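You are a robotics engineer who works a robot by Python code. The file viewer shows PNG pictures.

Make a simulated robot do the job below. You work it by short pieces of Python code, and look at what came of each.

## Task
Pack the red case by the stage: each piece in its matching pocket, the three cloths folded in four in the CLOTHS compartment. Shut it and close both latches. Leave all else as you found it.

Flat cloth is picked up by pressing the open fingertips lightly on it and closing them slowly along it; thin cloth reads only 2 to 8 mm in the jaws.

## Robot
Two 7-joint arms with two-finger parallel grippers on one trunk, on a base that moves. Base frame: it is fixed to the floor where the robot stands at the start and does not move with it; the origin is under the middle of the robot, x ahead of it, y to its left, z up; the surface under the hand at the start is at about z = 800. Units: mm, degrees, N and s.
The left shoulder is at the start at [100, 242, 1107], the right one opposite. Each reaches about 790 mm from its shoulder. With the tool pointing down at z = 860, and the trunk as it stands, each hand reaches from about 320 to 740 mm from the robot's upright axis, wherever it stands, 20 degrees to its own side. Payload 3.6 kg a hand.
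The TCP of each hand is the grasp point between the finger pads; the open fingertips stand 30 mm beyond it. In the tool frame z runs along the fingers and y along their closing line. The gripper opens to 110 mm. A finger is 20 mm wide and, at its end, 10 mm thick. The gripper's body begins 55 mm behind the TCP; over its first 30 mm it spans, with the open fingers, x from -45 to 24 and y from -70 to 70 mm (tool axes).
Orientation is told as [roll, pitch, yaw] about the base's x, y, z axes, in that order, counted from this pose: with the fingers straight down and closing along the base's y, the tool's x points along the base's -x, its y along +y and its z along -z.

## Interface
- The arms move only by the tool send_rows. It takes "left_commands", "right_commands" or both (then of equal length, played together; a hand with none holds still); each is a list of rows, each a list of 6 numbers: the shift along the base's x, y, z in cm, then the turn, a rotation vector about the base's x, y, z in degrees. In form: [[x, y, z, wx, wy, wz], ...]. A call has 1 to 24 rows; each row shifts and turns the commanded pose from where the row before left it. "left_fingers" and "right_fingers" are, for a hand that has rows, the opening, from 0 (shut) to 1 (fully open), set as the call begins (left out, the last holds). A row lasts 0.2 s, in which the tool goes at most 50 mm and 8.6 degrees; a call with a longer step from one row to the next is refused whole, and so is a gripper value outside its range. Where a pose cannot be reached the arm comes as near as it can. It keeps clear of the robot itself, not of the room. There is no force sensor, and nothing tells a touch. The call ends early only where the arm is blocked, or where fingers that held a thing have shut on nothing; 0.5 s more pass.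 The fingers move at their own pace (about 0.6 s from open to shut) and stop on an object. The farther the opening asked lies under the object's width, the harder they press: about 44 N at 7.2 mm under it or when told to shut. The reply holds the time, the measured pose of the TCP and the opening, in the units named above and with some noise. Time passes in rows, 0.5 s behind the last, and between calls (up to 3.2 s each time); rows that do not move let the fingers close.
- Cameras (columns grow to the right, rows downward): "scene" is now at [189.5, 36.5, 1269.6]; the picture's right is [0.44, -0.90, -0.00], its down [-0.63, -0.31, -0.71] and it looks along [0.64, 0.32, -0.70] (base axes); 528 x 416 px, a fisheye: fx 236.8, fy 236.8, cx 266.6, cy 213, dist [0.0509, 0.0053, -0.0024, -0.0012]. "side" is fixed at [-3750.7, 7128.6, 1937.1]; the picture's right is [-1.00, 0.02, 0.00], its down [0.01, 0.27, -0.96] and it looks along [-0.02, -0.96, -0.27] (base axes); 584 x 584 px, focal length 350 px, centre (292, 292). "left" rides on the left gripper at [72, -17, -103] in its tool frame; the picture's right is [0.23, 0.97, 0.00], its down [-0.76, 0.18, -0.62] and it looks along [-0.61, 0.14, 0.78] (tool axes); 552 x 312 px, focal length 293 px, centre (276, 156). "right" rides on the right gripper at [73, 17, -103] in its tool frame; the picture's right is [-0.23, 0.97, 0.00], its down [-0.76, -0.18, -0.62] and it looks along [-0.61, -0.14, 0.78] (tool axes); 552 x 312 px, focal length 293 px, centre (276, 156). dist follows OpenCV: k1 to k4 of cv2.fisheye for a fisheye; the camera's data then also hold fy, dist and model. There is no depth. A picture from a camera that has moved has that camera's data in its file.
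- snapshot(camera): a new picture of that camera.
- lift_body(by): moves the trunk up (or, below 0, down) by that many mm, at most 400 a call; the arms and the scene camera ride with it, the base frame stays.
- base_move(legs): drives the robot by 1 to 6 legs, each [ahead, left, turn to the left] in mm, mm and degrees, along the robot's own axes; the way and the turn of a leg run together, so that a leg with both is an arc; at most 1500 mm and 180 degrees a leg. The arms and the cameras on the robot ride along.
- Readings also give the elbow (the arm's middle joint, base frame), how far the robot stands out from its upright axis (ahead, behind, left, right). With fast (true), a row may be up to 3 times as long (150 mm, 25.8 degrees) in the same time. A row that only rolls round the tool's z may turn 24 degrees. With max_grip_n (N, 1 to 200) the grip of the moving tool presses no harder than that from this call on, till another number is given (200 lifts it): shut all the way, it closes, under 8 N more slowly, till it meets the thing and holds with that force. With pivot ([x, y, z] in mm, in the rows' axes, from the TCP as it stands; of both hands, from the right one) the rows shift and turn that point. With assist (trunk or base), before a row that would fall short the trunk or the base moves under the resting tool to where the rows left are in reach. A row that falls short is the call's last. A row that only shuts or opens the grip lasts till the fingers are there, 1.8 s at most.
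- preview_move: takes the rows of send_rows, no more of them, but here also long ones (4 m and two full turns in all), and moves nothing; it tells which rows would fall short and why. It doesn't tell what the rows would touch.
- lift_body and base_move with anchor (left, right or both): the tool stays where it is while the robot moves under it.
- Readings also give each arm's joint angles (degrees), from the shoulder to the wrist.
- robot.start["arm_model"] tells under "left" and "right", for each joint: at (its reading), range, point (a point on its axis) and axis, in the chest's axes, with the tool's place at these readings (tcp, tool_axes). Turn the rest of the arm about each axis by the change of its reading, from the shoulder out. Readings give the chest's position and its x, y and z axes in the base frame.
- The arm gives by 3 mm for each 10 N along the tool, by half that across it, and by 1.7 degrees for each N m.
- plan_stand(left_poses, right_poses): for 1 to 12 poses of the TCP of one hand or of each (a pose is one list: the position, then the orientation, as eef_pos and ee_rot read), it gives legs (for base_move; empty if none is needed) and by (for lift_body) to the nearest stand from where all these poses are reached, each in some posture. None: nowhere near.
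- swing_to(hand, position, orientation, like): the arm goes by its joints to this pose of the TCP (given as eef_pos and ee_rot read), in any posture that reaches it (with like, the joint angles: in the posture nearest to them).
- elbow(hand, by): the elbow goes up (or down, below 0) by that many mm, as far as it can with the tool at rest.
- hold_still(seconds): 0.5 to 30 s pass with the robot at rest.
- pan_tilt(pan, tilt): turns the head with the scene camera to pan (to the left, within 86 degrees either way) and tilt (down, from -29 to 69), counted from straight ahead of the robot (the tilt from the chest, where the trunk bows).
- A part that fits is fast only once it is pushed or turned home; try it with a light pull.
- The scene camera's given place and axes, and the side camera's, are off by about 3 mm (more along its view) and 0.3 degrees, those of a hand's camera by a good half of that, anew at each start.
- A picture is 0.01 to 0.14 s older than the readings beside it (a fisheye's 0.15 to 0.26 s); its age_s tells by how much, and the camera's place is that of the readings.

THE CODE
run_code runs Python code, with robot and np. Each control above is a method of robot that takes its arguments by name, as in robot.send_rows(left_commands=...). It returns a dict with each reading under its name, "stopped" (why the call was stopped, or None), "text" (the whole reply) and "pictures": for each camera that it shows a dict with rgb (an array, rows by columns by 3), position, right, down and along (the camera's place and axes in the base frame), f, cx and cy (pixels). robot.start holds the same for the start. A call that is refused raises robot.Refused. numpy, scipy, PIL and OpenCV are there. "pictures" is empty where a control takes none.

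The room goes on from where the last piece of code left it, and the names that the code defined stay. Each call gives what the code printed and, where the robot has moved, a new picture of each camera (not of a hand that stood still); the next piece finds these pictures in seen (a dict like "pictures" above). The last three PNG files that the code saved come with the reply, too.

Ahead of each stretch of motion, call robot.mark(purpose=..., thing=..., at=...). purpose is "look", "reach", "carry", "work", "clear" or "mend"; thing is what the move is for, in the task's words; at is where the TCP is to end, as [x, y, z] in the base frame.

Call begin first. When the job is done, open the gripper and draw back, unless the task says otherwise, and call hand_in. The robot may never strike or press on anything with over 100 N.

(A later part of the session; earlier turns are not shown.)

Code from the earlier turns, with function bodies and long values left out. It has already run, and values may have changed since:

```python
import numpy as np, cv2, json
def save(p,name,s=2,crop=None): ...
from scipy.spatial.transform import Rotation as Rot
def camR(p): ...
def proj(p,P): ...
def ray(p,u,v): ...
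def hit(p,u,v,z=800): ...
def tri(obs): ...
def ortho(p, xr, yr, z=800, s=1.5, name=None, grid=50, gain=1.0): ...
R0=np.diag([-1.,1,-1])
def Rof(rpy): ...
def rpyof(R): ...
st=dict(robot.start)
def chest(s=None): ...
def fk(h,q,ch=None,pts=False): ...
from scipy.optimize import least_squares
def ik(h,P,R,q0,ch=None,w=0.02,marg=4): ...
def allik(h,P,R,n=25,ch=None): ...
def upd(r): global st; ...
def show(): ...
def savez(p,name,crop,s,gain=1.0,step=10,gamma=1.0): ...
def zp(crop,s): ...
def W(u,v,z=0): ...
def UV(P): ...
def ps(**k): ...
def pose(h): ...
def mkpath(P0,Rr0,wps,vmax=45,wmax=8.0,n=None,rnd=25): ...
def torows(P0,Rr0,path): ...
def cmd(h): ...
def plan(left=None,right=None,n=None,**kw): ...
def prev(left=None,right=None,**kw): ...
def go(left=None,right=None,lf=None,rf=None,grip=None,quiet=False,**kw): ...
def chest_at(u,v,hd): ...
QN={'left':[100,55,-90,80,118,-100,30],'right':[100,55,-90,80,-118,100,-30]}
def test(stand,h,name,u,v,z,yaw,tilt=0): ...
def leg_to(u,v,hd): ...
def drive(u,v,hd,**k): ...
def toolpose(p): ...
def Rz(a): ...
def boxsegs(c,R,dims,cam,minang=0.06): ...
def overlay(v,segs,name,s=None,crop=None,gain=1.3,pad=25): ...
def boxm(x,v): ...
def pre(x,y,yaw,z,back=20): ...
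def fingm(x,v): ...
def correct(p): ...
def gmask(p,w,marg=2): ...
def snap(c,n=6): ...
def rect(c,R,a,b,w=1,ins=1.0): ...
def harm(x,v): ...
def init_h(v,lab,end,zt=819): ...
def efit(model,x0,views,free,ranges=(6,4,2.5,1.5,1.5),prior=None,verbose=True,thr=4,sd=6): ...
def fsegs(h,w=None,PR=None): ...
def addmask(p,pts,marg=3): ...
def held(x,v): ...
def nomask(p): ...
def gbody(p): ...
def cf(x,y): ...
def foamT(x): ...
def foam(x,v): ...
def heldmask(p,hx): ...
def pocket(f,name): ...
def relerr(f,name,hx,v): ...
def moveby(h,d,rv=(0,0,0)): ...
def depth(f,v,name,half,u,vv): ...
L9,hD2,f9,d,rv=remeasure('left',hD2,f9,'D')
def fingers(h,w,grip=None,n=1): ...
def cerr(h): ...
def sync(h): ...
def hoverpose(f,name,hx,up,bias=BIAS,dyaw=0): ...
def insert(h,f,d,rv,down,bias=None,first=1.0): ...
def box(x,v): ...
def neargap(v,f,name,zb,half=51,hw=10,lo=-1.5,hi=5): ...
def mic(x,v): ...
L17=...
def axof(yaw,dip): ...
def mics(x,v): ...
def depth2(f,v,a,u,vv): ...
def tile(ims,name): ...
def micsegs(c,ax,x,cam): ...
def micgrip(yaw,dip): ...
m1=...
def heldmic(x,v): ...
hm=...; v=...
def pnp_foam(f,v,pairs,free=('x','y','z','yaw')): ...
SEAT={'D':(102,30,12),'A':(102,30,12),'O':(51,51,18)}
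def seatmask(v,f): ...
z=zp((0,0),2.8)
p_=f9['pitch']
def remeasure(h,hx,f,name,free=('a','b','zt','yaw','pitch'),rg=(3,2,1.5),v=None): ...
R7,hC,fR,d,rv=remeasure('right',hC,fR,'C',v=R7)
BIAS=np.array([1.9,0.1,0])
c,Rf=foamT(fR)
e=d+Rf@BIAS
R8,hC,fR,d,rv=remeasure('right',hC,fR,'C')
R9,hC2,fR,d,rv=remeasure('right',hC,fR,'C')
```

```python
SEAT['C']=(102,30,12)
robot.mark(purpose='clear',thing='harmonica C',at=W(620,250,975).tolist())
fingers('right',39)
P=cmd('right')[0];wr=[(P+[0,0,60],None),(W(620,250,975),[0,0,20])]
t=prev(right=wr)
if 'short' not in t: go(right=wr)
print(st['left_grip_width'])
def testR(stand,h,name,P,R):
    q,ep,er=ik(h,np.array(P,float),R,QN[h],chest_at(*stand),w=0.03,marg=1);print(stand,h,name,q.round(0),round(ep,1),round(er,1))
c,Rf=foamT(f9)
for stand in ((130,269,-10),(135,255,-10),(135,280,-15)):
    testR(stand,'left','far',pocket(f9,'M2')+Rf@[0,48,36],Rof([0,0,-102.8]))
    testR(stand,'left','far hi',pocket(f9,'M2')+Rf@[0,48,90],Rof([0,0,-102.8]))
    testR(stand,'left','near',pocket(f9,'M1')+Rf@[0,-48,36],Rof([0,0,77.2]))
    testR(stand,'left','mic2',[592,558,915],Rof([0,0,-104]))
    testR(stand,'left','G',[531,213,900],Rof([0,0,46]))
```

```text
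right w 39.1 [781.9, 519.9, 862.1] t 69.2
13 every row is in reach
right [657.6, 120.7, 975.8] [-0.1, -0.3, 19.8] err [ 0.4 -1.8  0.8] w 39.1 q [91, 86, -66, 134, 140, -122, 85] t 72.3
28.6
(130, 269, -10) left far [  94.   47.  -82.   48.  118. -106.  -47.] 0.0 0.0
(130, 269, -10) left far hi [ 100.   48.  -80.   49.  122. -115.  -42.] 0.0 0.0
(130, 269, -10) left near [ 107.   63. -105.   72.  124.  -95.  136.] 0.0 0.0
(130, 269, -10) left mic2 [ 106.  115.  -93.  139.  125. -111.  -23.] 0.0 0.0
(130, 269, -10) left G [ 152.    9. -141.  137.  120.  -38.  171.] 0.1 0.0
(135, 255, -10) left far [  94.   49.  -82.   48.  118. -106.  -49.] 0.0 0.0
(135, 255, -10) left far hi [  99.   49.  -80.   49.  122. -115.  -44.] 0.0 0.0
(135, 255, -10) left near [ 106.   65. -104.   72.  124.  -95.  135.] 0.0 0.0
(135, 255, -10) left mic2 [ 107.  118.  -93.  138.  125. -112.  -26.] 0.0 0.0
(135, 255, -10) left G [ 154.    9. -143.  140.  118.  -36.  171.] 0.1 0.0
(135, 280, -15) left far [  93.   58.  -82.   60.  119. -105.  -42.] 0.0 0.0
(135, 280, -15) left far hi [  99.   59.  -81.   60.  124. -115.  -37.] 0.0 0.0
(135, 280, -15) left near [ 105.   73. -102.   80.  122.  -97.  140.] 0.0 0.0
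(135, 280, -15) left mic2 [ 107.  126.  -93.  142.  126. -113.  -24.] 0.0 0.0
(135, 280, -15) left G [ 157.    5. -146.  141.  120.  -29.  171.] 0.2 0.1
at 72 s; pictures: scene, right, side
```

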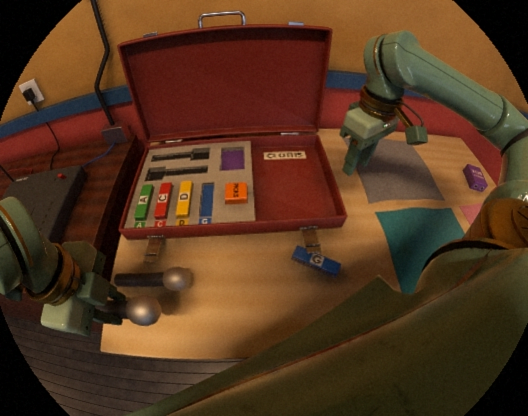

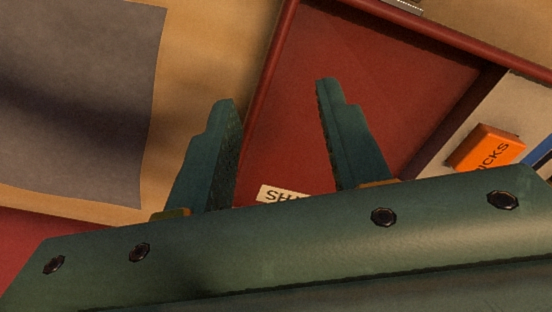

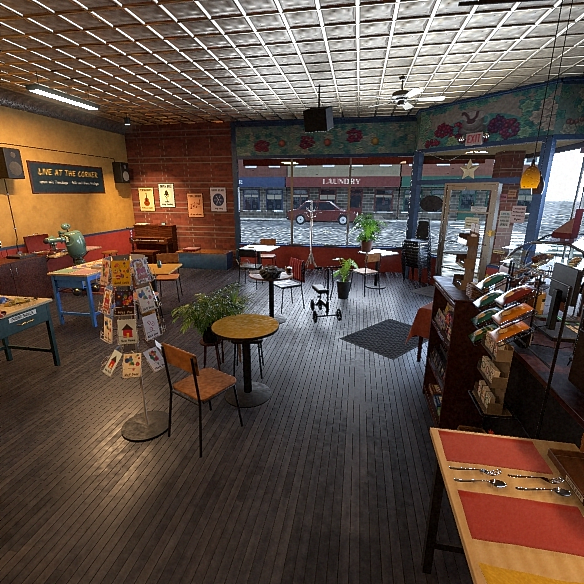

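```python
def michover(f,name,hm,up):
    c,Rf=foamT(f);yaw=f['yaw']+(-90 if name=='M2' else 90)
    Rt=Rz(yaw)@Rot.from_euler('y',hm['dip'],degrees=True).as_matrix()@Rz(-hm['yaw'])
    return pocket(f,name)+[0,0,7+up]-Rt@[hm['a'],hm['b'],hm['z']],Rt@R0
Ph,Rh=michover(f9,'M2',hm,40)
robot.mark(purpose='carry',thing='microphone',at=Ph.tolist())
drive(130,269,-10)
wl=[(Ph+Rz(-12.8)@[-45,0,28],Rh),(Ph,None)]
t=prev(left=wl)
if 'short' not in t:
    go(left=wl,vmax=38)
    L21=snap('left');overlay(L21,foam(f9,L21)+heldmic(hm,L21),'a.png',2.8,(0,0,552,240))
```

```text
leg [ -27.5 -134.1  -34.9] now u,v,hd [127.8 267.9] -9.9
12 every row is in reach
left [930.6, 457.2, 910.6] [-0.1, 1.2, -103.2] err [ 1.   0.8 -0.8] w 28.6 q [94, 48, -74, 51, 116, -116, -42] t 78.7
at 79 s; pictures: scene, right, left, side, a.png
```

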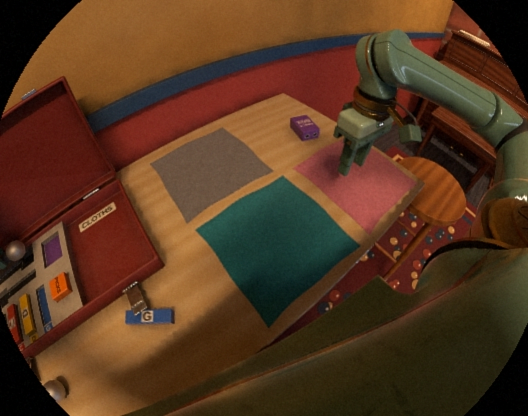

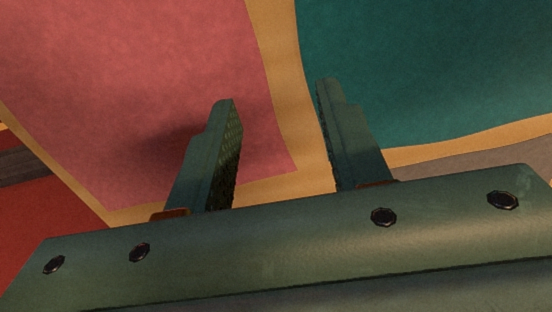

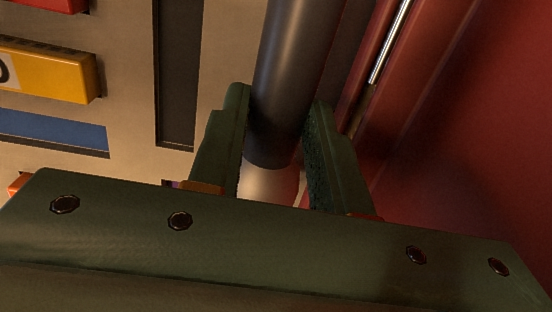

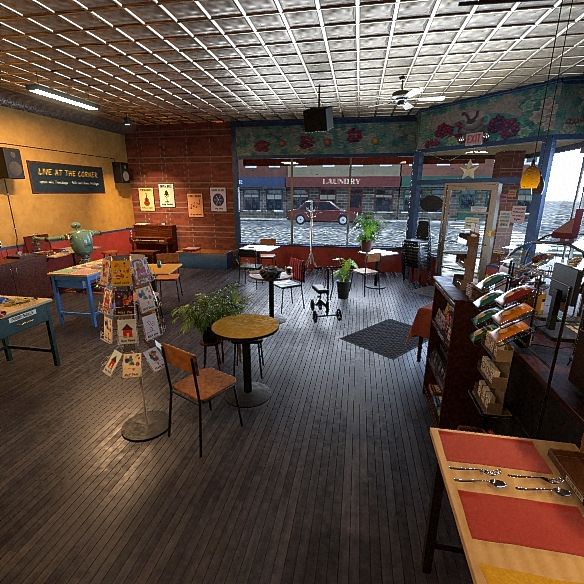

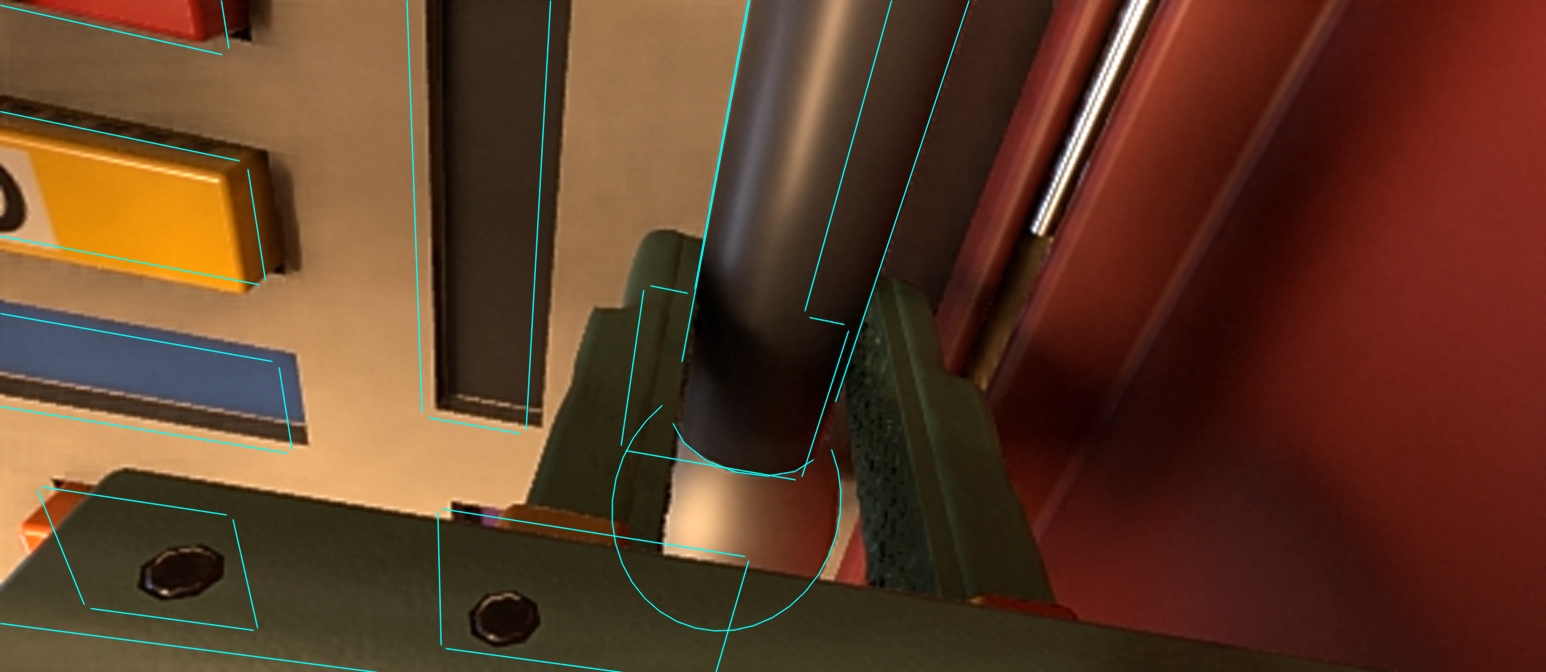

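```python
z=zp((0,0),2.8)
tb=f9['m1b']-25.47-f9['ml']
fL=pnp_foam(f9,L21,[((51,-p_+15),z(296,353)),((51,-p_-15),z(308,444)),((99.7-13.6,tb),z(436,409)),((99.7+13.6,tb),z(541,427)),((51,15),z(267,152)),((51,p_-15),z(251,41)),((135.7-46.1,-111+32),z(452,503))])
def micmask(v,hm):
    P,R=toolpose(v);Rt=R@R0;c=P+Rt@[hm['a'],hm['b'],hm['z']];ax=Rt@axof(180+hm['yaw'],hm['dip'])
    addmask(v,[c+ax*s+Rt@[0,16*np.cos(t),16*np.sin(t)] for s in(20,112) for t in np.linspace(0,6.28,12)],2)
    addmask(v,[g[0] for g in micsegs(c,ax,hm,v['position'])[:36]],3)
def micmeasure(hm,f,name,v=None,fit=True):
    v=v or snap('left');v['mask2']=None
    h2=efit(heldmic,hm,[v],['a','b','z','yaw','dip'],(1.5,1.2),prior={'z':(hm['z'],.3),'dip':(hm['dip'],.3)})
    if fit: hm=h2
    micmask(v,hm);seatmask(v,f)
    f=efit(foam,f,[v],['x','y','z','yaw'],(3,2,1.5),verbose=False)
    f=efit(foam,f,[v],['x','y','z','yaw','rx','ry'],(1.5,1.2),prior={'rx':(f['rx'],.3),'ry':(f['ry'],.3)})
    P,R=toolpose(v);Rt=R@R0;c=P+Rt@[hm['a'],hm['b'],hm['z']];ax=Rt@axof(180+hm['yaw'],hm['dip']);_,Rf=foamT(f)
    s=1 if name=='M2' else -1;tax=Rf[:,1]*s
    d=pocket(f,name)+tax*2.8+Rf[:,2]*7.5-c;rv=np.degrees(np.cross(ax,tax))
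    print('head to go (fwd,left,up)',(Rf.T@d).round(2),'turn',(Rf.T@rv).round(2))
    # shift of the TCP that goes with this turn
    dP=d-np.cross(np.radians(rv),c-P);return v,hm,f,dP,rv,tax
L21,hm,fL,d,rv,tax=micmeasure(hm,fL,'M2',L21,fit=False);print(d)
overlay(L21,foam(fL,L21),'a.png',2.8,(0,0,552,240))
```

```text
pnp [768.4 468.4 834.8 -13.1] 0.7
{'a': 48.48, 'b': 0.2, 'z': -27.51, 'yaw': 0.03, 'dip': 0.97} n 139 med 0.09
{'x': 769.03, 'y': 470.17, 'z': 838.09, 'yaw': -13.1, 'rx': 0.42, 'ry': -0.08} n 237 med 0.08
head to go (fwd,left,up) [  3.36   5.33 -36.65] turn [ 0.32  0.   -0.21]
[  4.7230096    4.47815671 -36.32893144]
at 79 s; pictures: a.png
```

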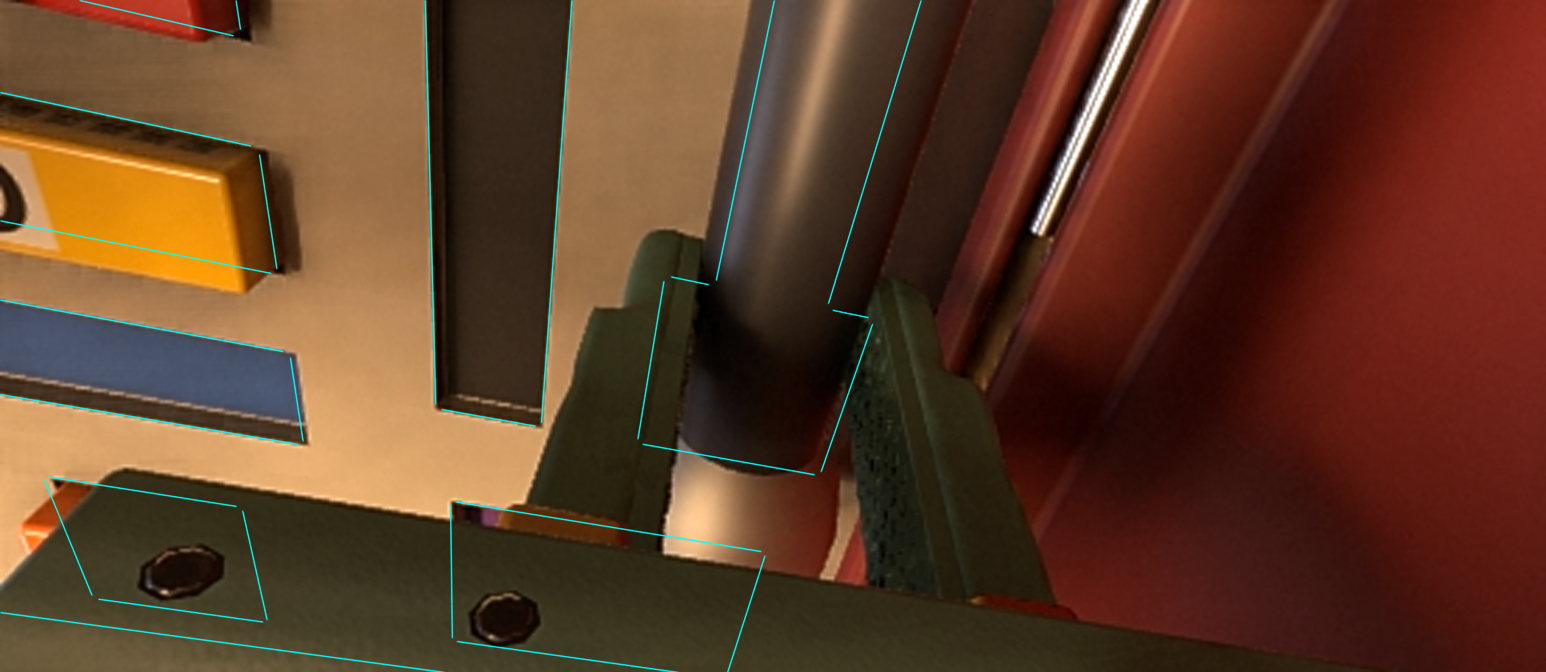

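```python
e=d-tax*1.2
go(left=[moveby('left',[e[0],e[1],-15],rv),moveby('left',e+[0,0,5.5],rv)],n=4,rnd=0)
L22,hm,fL,d,rv,tax=micmeasure(hm,fL,'M2',fit=False);print(d)
overlay(L22,foam(fL,L22),'a.png',2.8,(0,0,552,240))
C7=snap('scene');savez(C7,'b.png',(0,190,90,330),7,1.8)
```

```text
left [935.1, 460.8, 879.5] [0.1, 1.5, -103.1] err [ 1.1  1.1 -1. ] w 28.6 q [91, 47, -73, 48, 113, -110, -46] t 79.8
{'a': 47.5, 'b': 0.35, 'z': -27.56, 'yaw': 0.29, 'dip': -0.89} n 125 med 0.08
{'x': 769.09, 'y': 470.54, 'z': 837.54, 'yaw': -13.05, 'rx': 0.09, 'ry': -0.04} n 193 med 0.08
head to go (fwd,left,up) [-0.05  1.57 -5.78] turn [-0.31  0.   -0.21]
[ 0.51420655  1.66375005 -6.0374649 ]
at 80 s; pictures: scene, left, side, a.png, b.png
```

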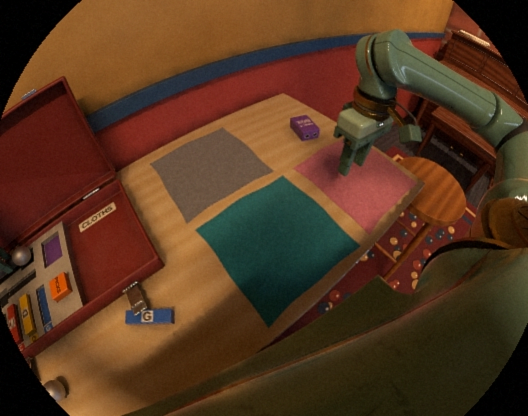

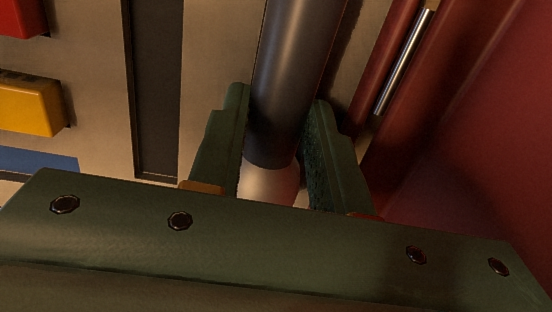

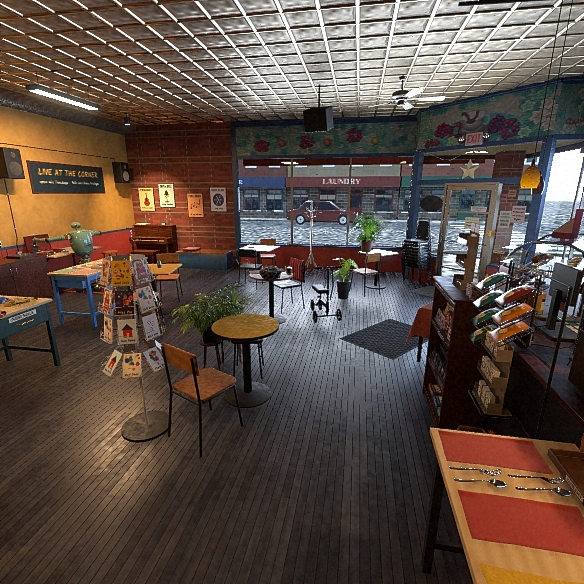

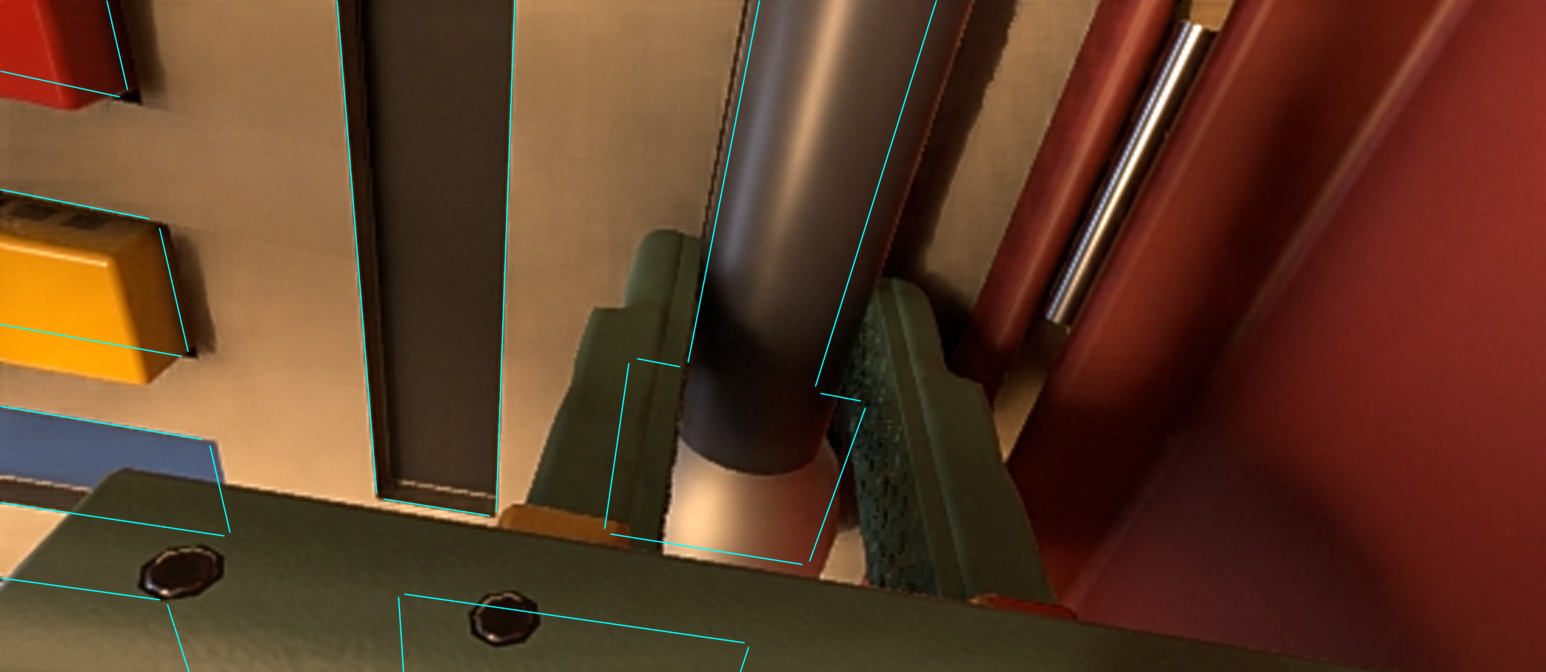

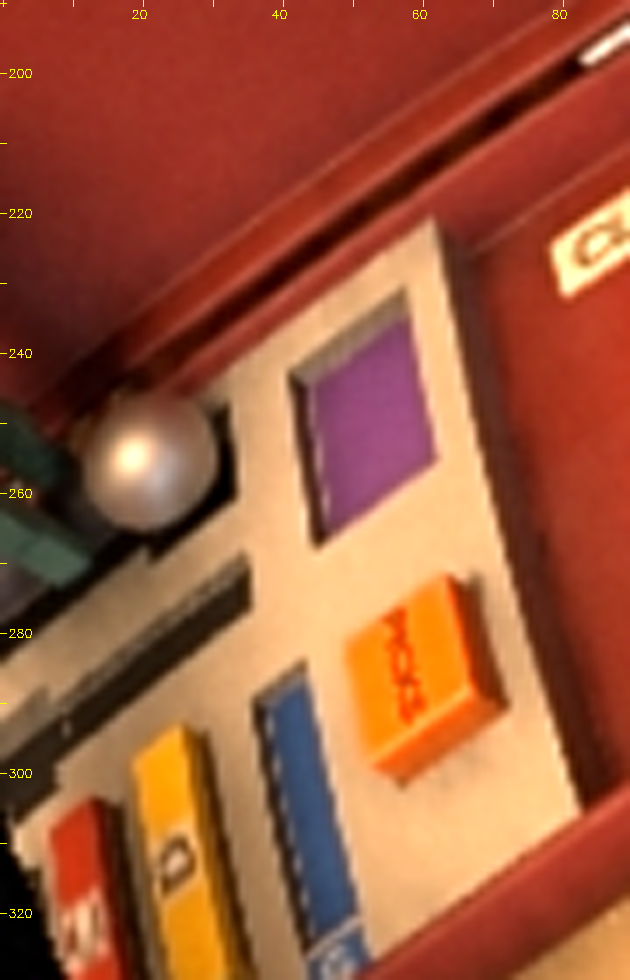

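```python
for f_ in (f9,fL,fR): f_['m2a']=163.0
c,Rf=foamT(fL);e=-Rf[:,0]*1.3+tax*0.2;e0=cerr('left')
go(left=[moveby('left',e+[0,0,-1]),moveby('left',e+[0,0,-5.5])],n=3,rnd=0);print('give',cerr('left')-e0)
L23,hm2,fL,d,rv,tax=micmeasure(hm,fL,'M2',fit=False)
savez(L23,'a.png',(200,0,400,220),4,1.6)
```

```text
left [934.1, 460.9, 874.3] [0.1, 1.5, -103.2] err [ 1.3  0.7 -0.7] w 28.6 q [90, 47, -73, 48, 112, -110, -46] t 80.7
give [ 0.22130238 -0.38828289  0.30056523]
{'a': 48.14, 'b': 0.48, 'z': -27.73, 'yaw': 0.13, 'dip': 0.01} n 144 med 0.07
{'x': 768.98, 'y': 470.48, 'z': 837.48, 'yaw': -13.0, 'rx': -0.03, 'ry': -0.05} n 190 med 0.07
head to go (fwd,left,up) [-0.63  1.82 -0.56] turn [-0.44  0.   -0.13]
at 81 s; pictures: scene, left, side, a.png
```

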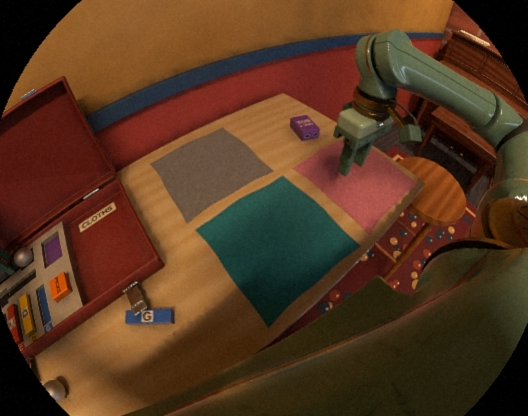

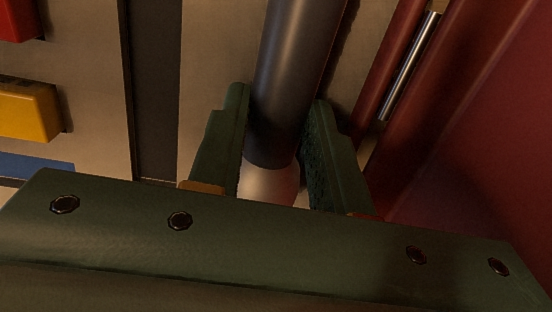

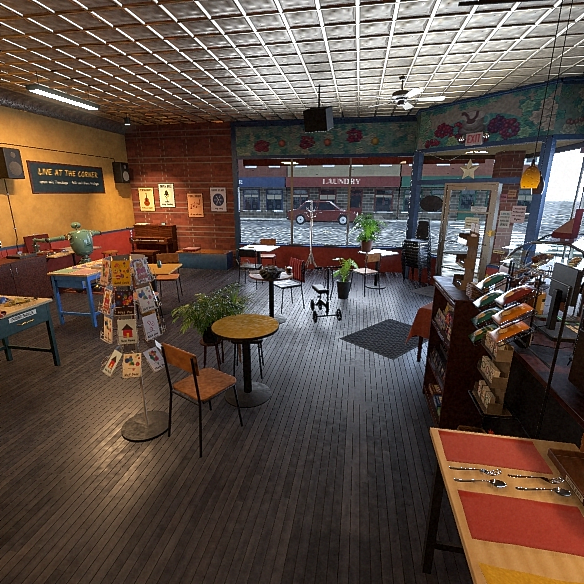

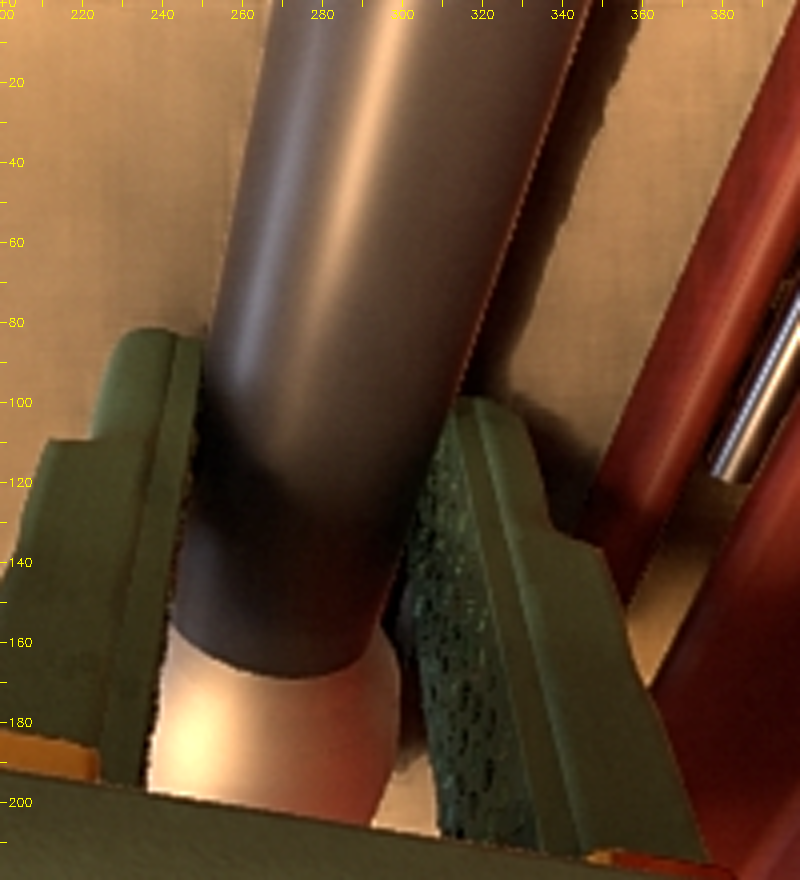

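```python
robot.mark(purpose='clear',thing='microphone',at=(cmd('left')[0]+[0,0,60]).tolist())
fingers('left',46)
L24=snap('left')
hs=efit(heldmic,hm,[L24],['a','b','z','yaw','dip'],(4,3,2,1.5))
overlay(L24,heldmic(hs,L24),'a.png',4,(190,0,400,220),1.6)
C7=snap('scene');savez(C7,'b.png',(0,190,90,330),7,1.8)
```

```text
left w 45.6 [933.8, 460.8, 874.7] t 81.5
{'a': 46.07, 'b': 1.09, 'z': -29.69, 'yaw': 0.62, 'dip': 1.55} n 225 med 0.1
at 81 s; pictures: scene, left, side, a.png, b.png
```

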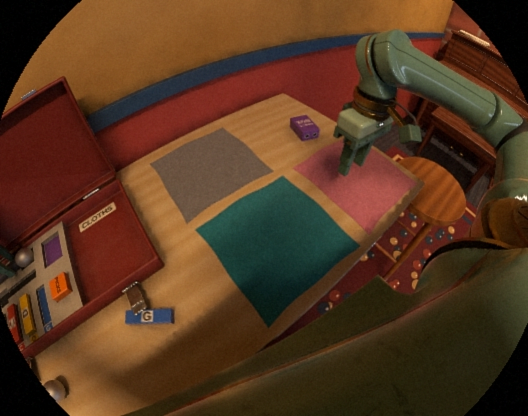

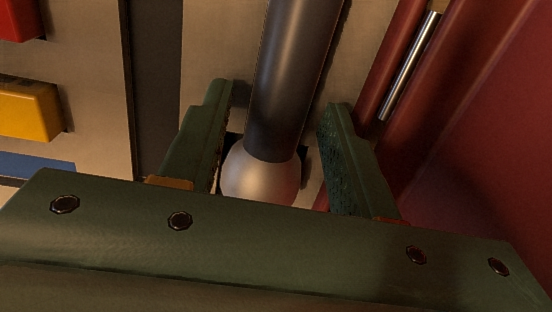

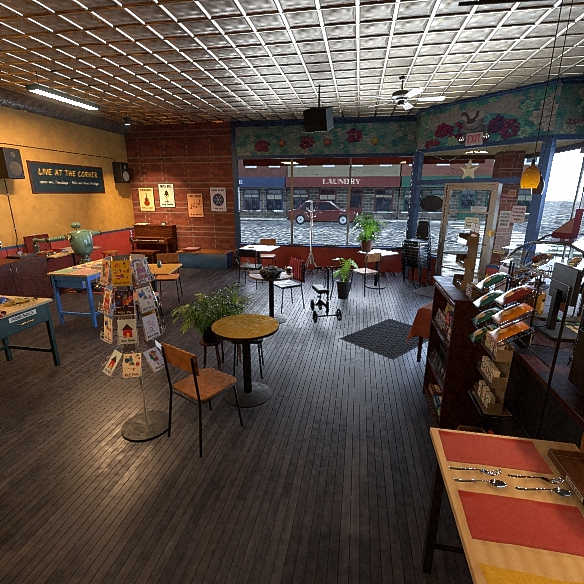

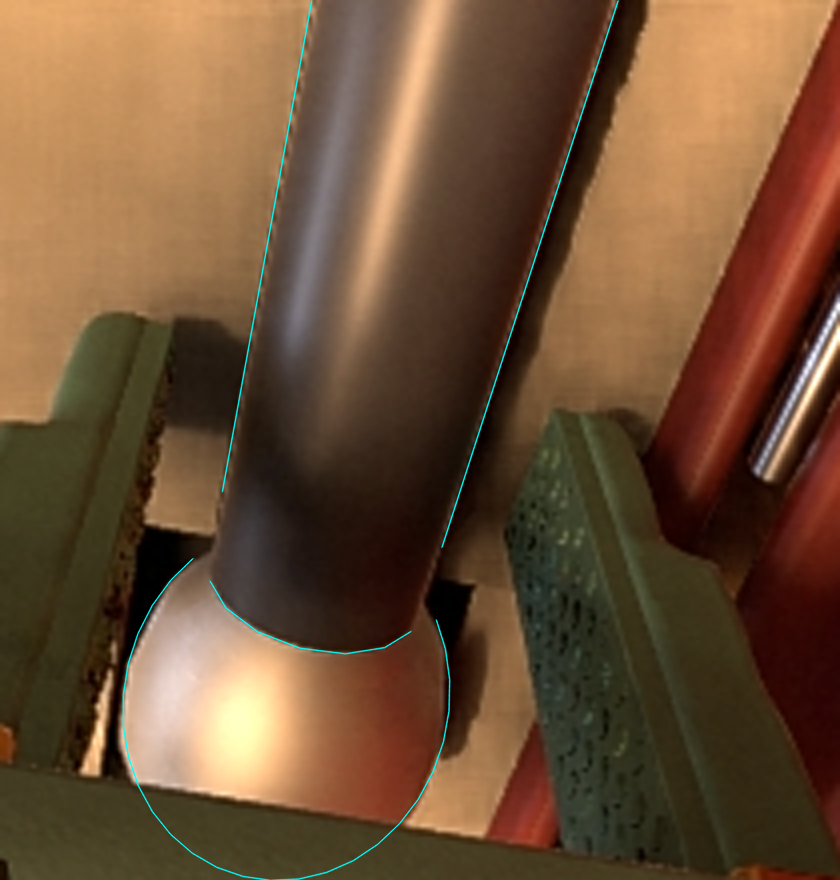

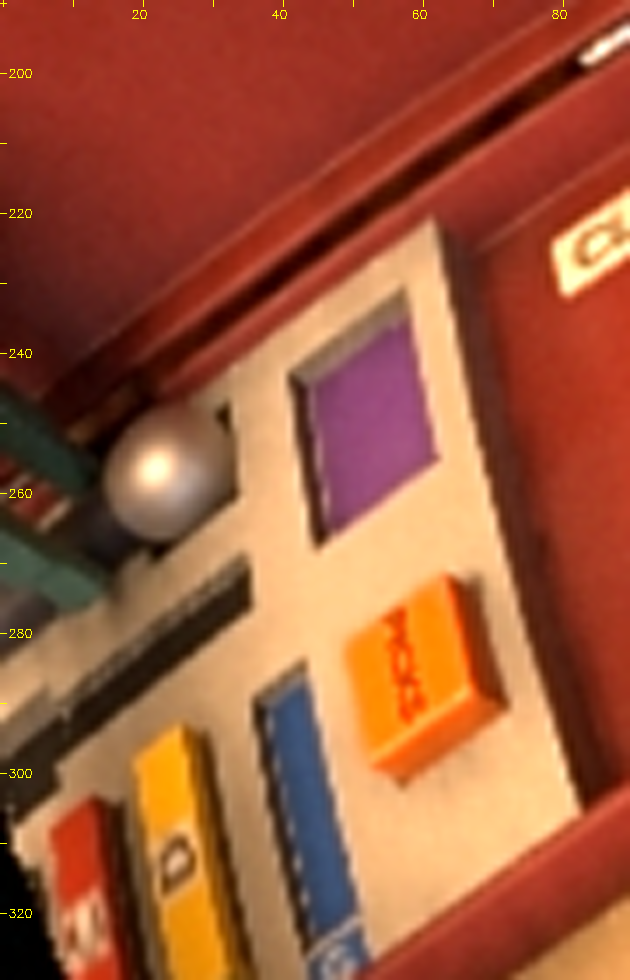

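```python
SEAT['M2']=(0,0,0)
P=cmd('left')[0];g2=np.array([581,510,0])+Rz(76)@[47,0,0];Pp=g2+Rz(76)@[30,0,0]+[0,0,912]
wl=[(P+[-5,0,62],None),(Pp+[40,-8,25],[0,0,-104]),(Pp,None)]
t=prev(left=wl)
robot.mark(purpose='reach',thing='second microphone',at=(g2+[0,0,843]).tolist())
if 'short' not in t:
    go(left=wl)
    L25=snap('left');savez(L25,'a.png',(150,0,450,220),4,1.3)
```

```text
11 every row is in reach
left [600.9, 586.1, 912.3] [-0.2, 0.2, -103.9] err [1.3 1.4 0.3] w 45.6 q [94, 118, -86, 134, 121, -101, -35] t 84.1
at 84 s; pictures: scene, left, side, a.png
```

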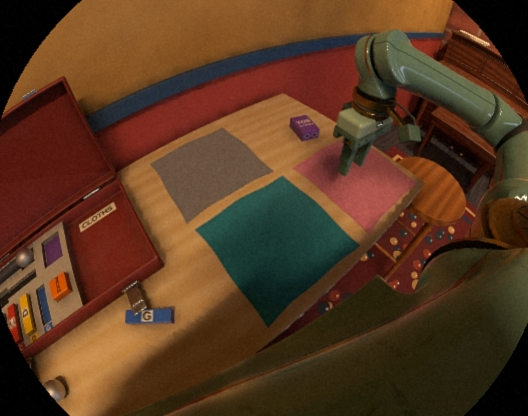

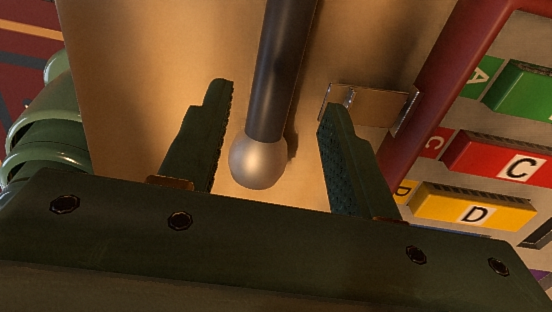

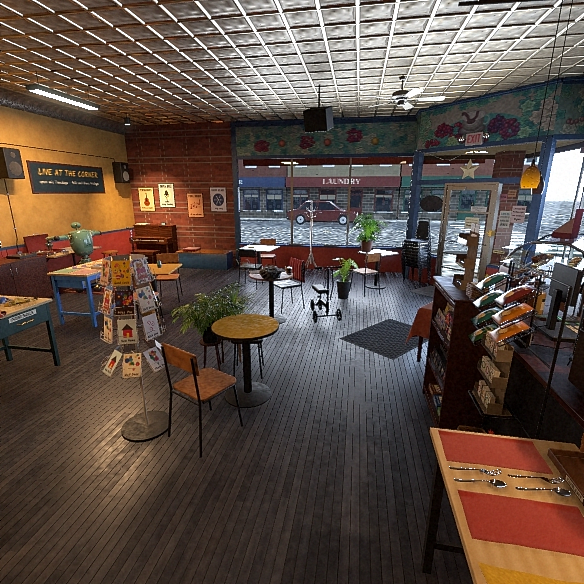

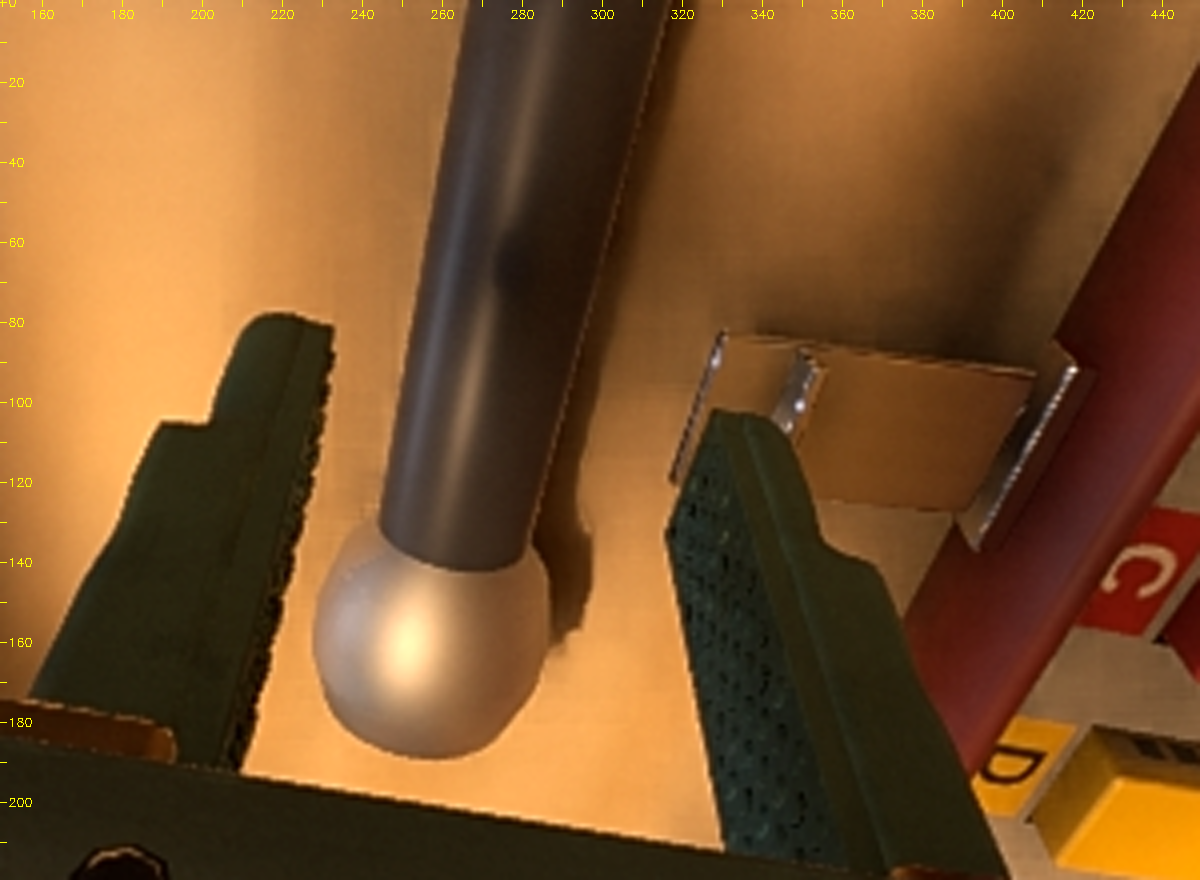

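```python
SHM=dict(R=24,Ra=28.5,r=15,L=146)
c=hit(L25,258,159,825);t_=hit(L25,290,5,818)
m2=efit(mic,dict(x=c[0],y=c[1],z=825,yaw=np.degrees(np.arctan2(*(t_-c)[1::-1])),dip=4.5,**SHM),[L25],['x','y','yaw'],(3,2,1.5))
m2=efit(mic,m2,[L25],['x','y','z','yaw','dip'],(1.5,1.2),prior={'dip':(4.5,.2)})
overlay(L25,mic(m2,L25),'a.png',4,(150,0,450,220))
for uv in((330.5,82),(317,120)):
    X=hit(L25,*uv,m2['z']+5);print(Rz(-m2['yaw'])@(X-[m2['x'],m2['y'],0]))
print(efit(mic,{**m1,**SHM,'z':825,'x':471.3,'y':518.5,'dip':4.5},[L17],['x','y','z','yaw'],(2,1.5,1.2)))
```

```text
{'x': 584.42, 'y': 509.84, 'yaw': 77.03} n 176 med 0.09
{'x': 584.42, 'y': 510.05, 'z': 825.38, 'yaw': 77.01, 'dip': 4.57} n 168 med 0.1
[ 77.19336878 -35.7044339  830.37940411]
[ 47.20411811 -35.65370896 830.37940411]
{'x': 472.17, 'y': 521.03, 'z': 826.81, 'yaw': 77.18} n 169 med 0.09
{'x': np.float64(472.1730551220599), 'y': np.float64(521.0313205235527), 'z': np.float64(826.8112649723103), 'yaw': np.float64(77.17969729126402), 'R': 24, 'Ra': 28.5, 'r': 15, 'L': 146, 'dip': 4.5}
at 84 s; pictures: a.png
```

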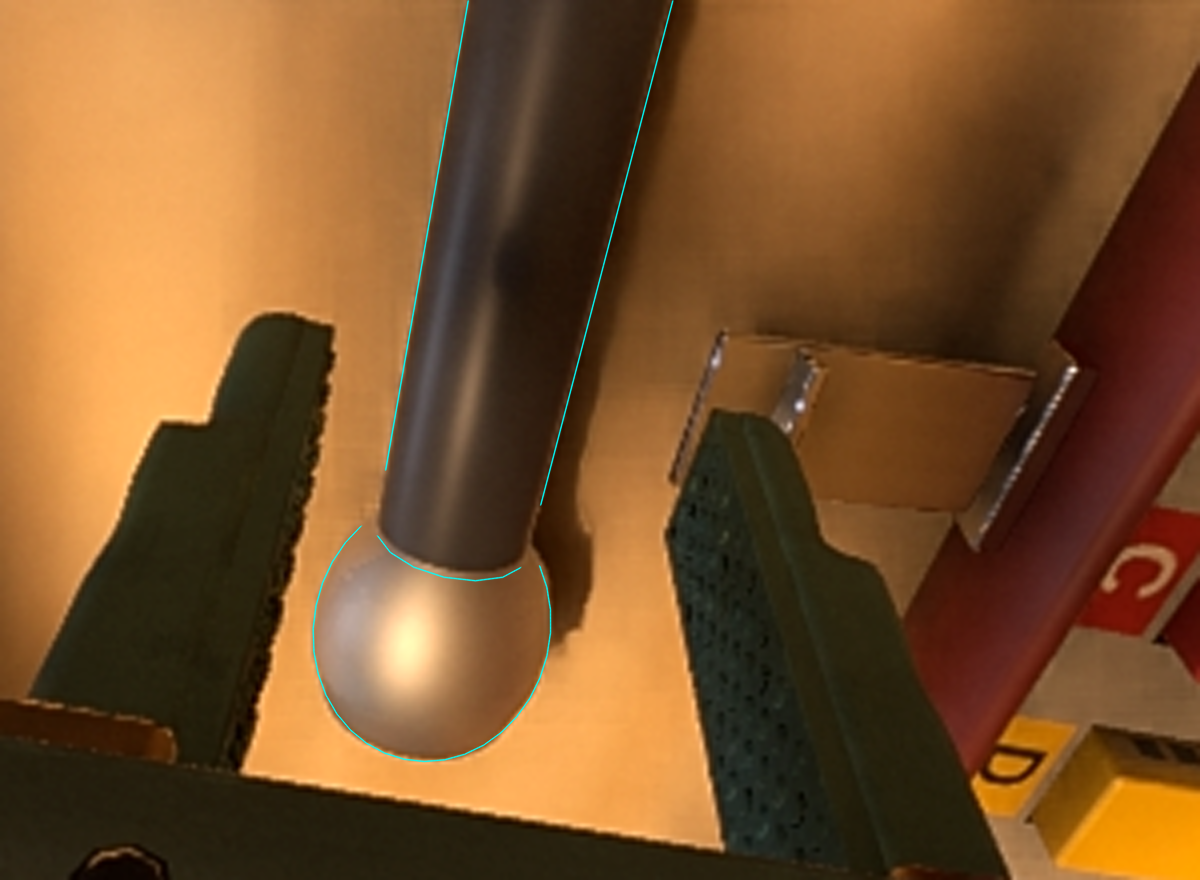

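```python
sync('left')
ax=axof(m2['yaw'],4.5);g2=np.array([m2['x'],m2['y'],m2['z']])+ax*45
Rg=micgrip(m2['yaw']-180,4.5);Pg=g2-Rg[:,2]*24.0
wl=[(Pg+[0,0,28],Rg),(Pg,None)]
t=prev(left=wl)
if 'short' not in t:
    go(left=wl,lf=39,vmax=25)
    L26=snap('left')
    h2=efit(heldmic,{**hm,'a':45,'z':-24,'dip':0},[L26],['a','b','z','yaw'],(4,3,2,1.5))
    overlay(L26,heldmic(h2,L26),'a.png',4,(190,0,430,220),1.6)
```

```text
4 every row is in reach
left [595.3, 556.1, 844.6] [0.1, -4.7, -103.2] err [ 0.4  0.5 -1.2] w 39.4 q [95, 114, -102, 134, 107, -85, -37] t 86.2
{'a': 44.97, 'b': 0.03, 'z': -23.45, 'yaw': -0.07} n 227 med 0.17
at 86 s; pictures: scene, left, side, a.png
```

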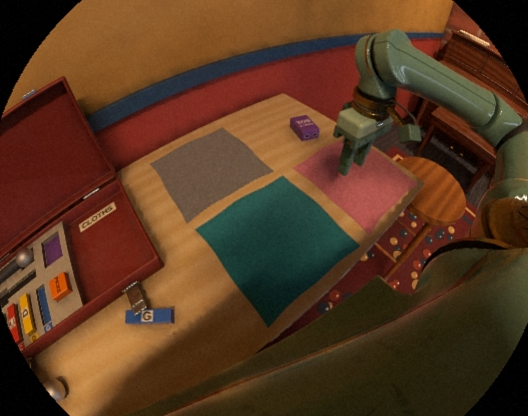

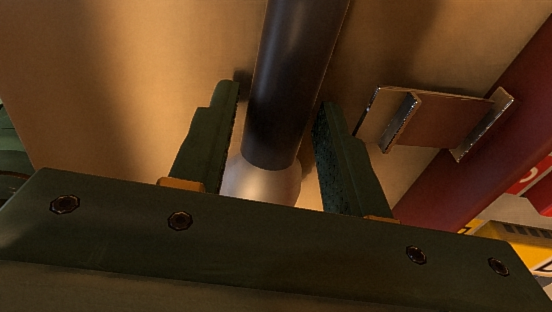

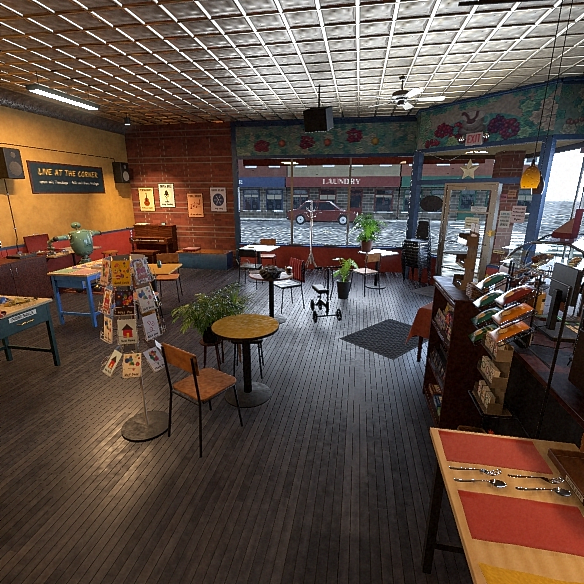

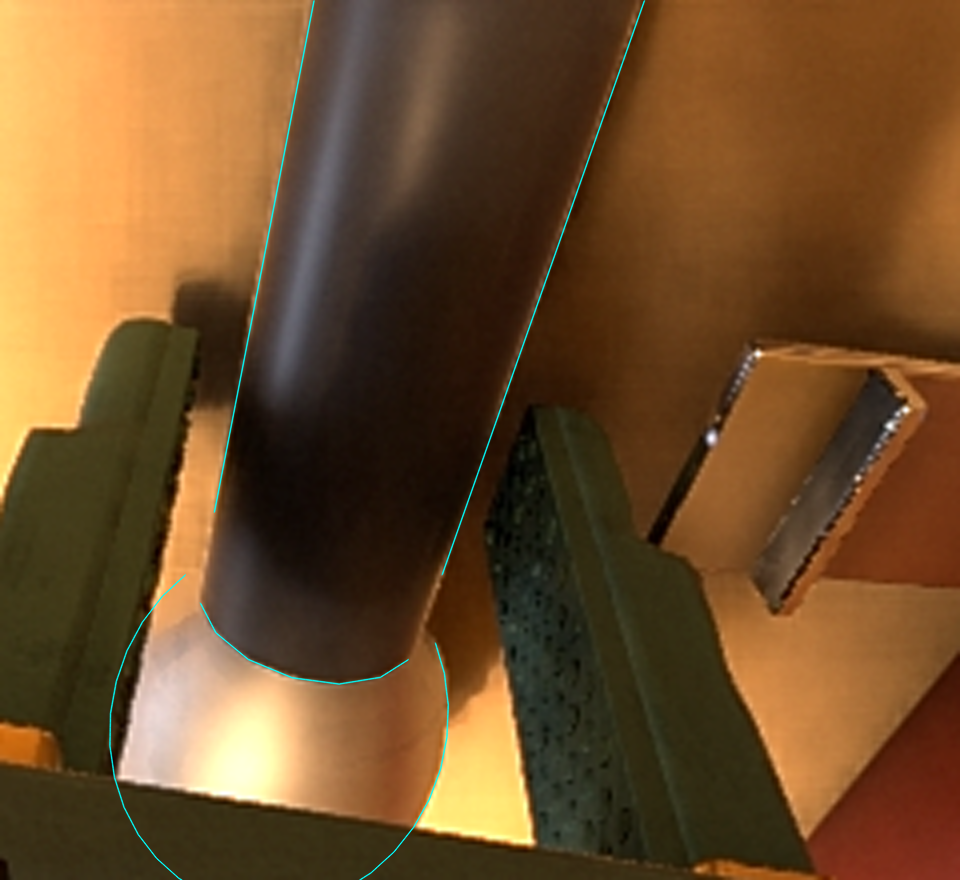

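```python
fingers('left',0,35)
assert 26<st['left_grip_width']<31
hm2={**hm,'a':45,'b':.4,'z':-23.5,'yaw':0,'dip':0}
Ph,Rh=michover(fL,'M1',hm2,32)
P=cmd('left')[0];Pm=(P+Ph)/2;Pm[2]=938
wl=[(P+[0,0,70],Rof([0,-3,-98])),(Pm,[0,0,-13]),(Ph+[-10,0,30],Rh),(Ph,None)]
t=prev(left=wl,wmax=8.2)
robot.mark(purpose='carry',thing='second microphone',at=Ph.tolist())
if 'short' not in t:
    go(left=wl,wmax=8.2)
    L27=snap('left');overlay(L27,foam(fL,L27)+heldmic(hm2,L27),'a.png',2.8,(0,0,552,240))
```

```text
left w 28.6 [594.9, 555.8, 844.5] t 87.3
24 every row is in reach
left [878.4, 500.8, 898.1] [0.3, 0.0, 76.8] err [-0.3 -0.2 -1.9] w 28.6 q [90, 63, -75, 71, 120, -112, 142] t 93.6
at 94 s; pictures: scene, left, side, a.png
```

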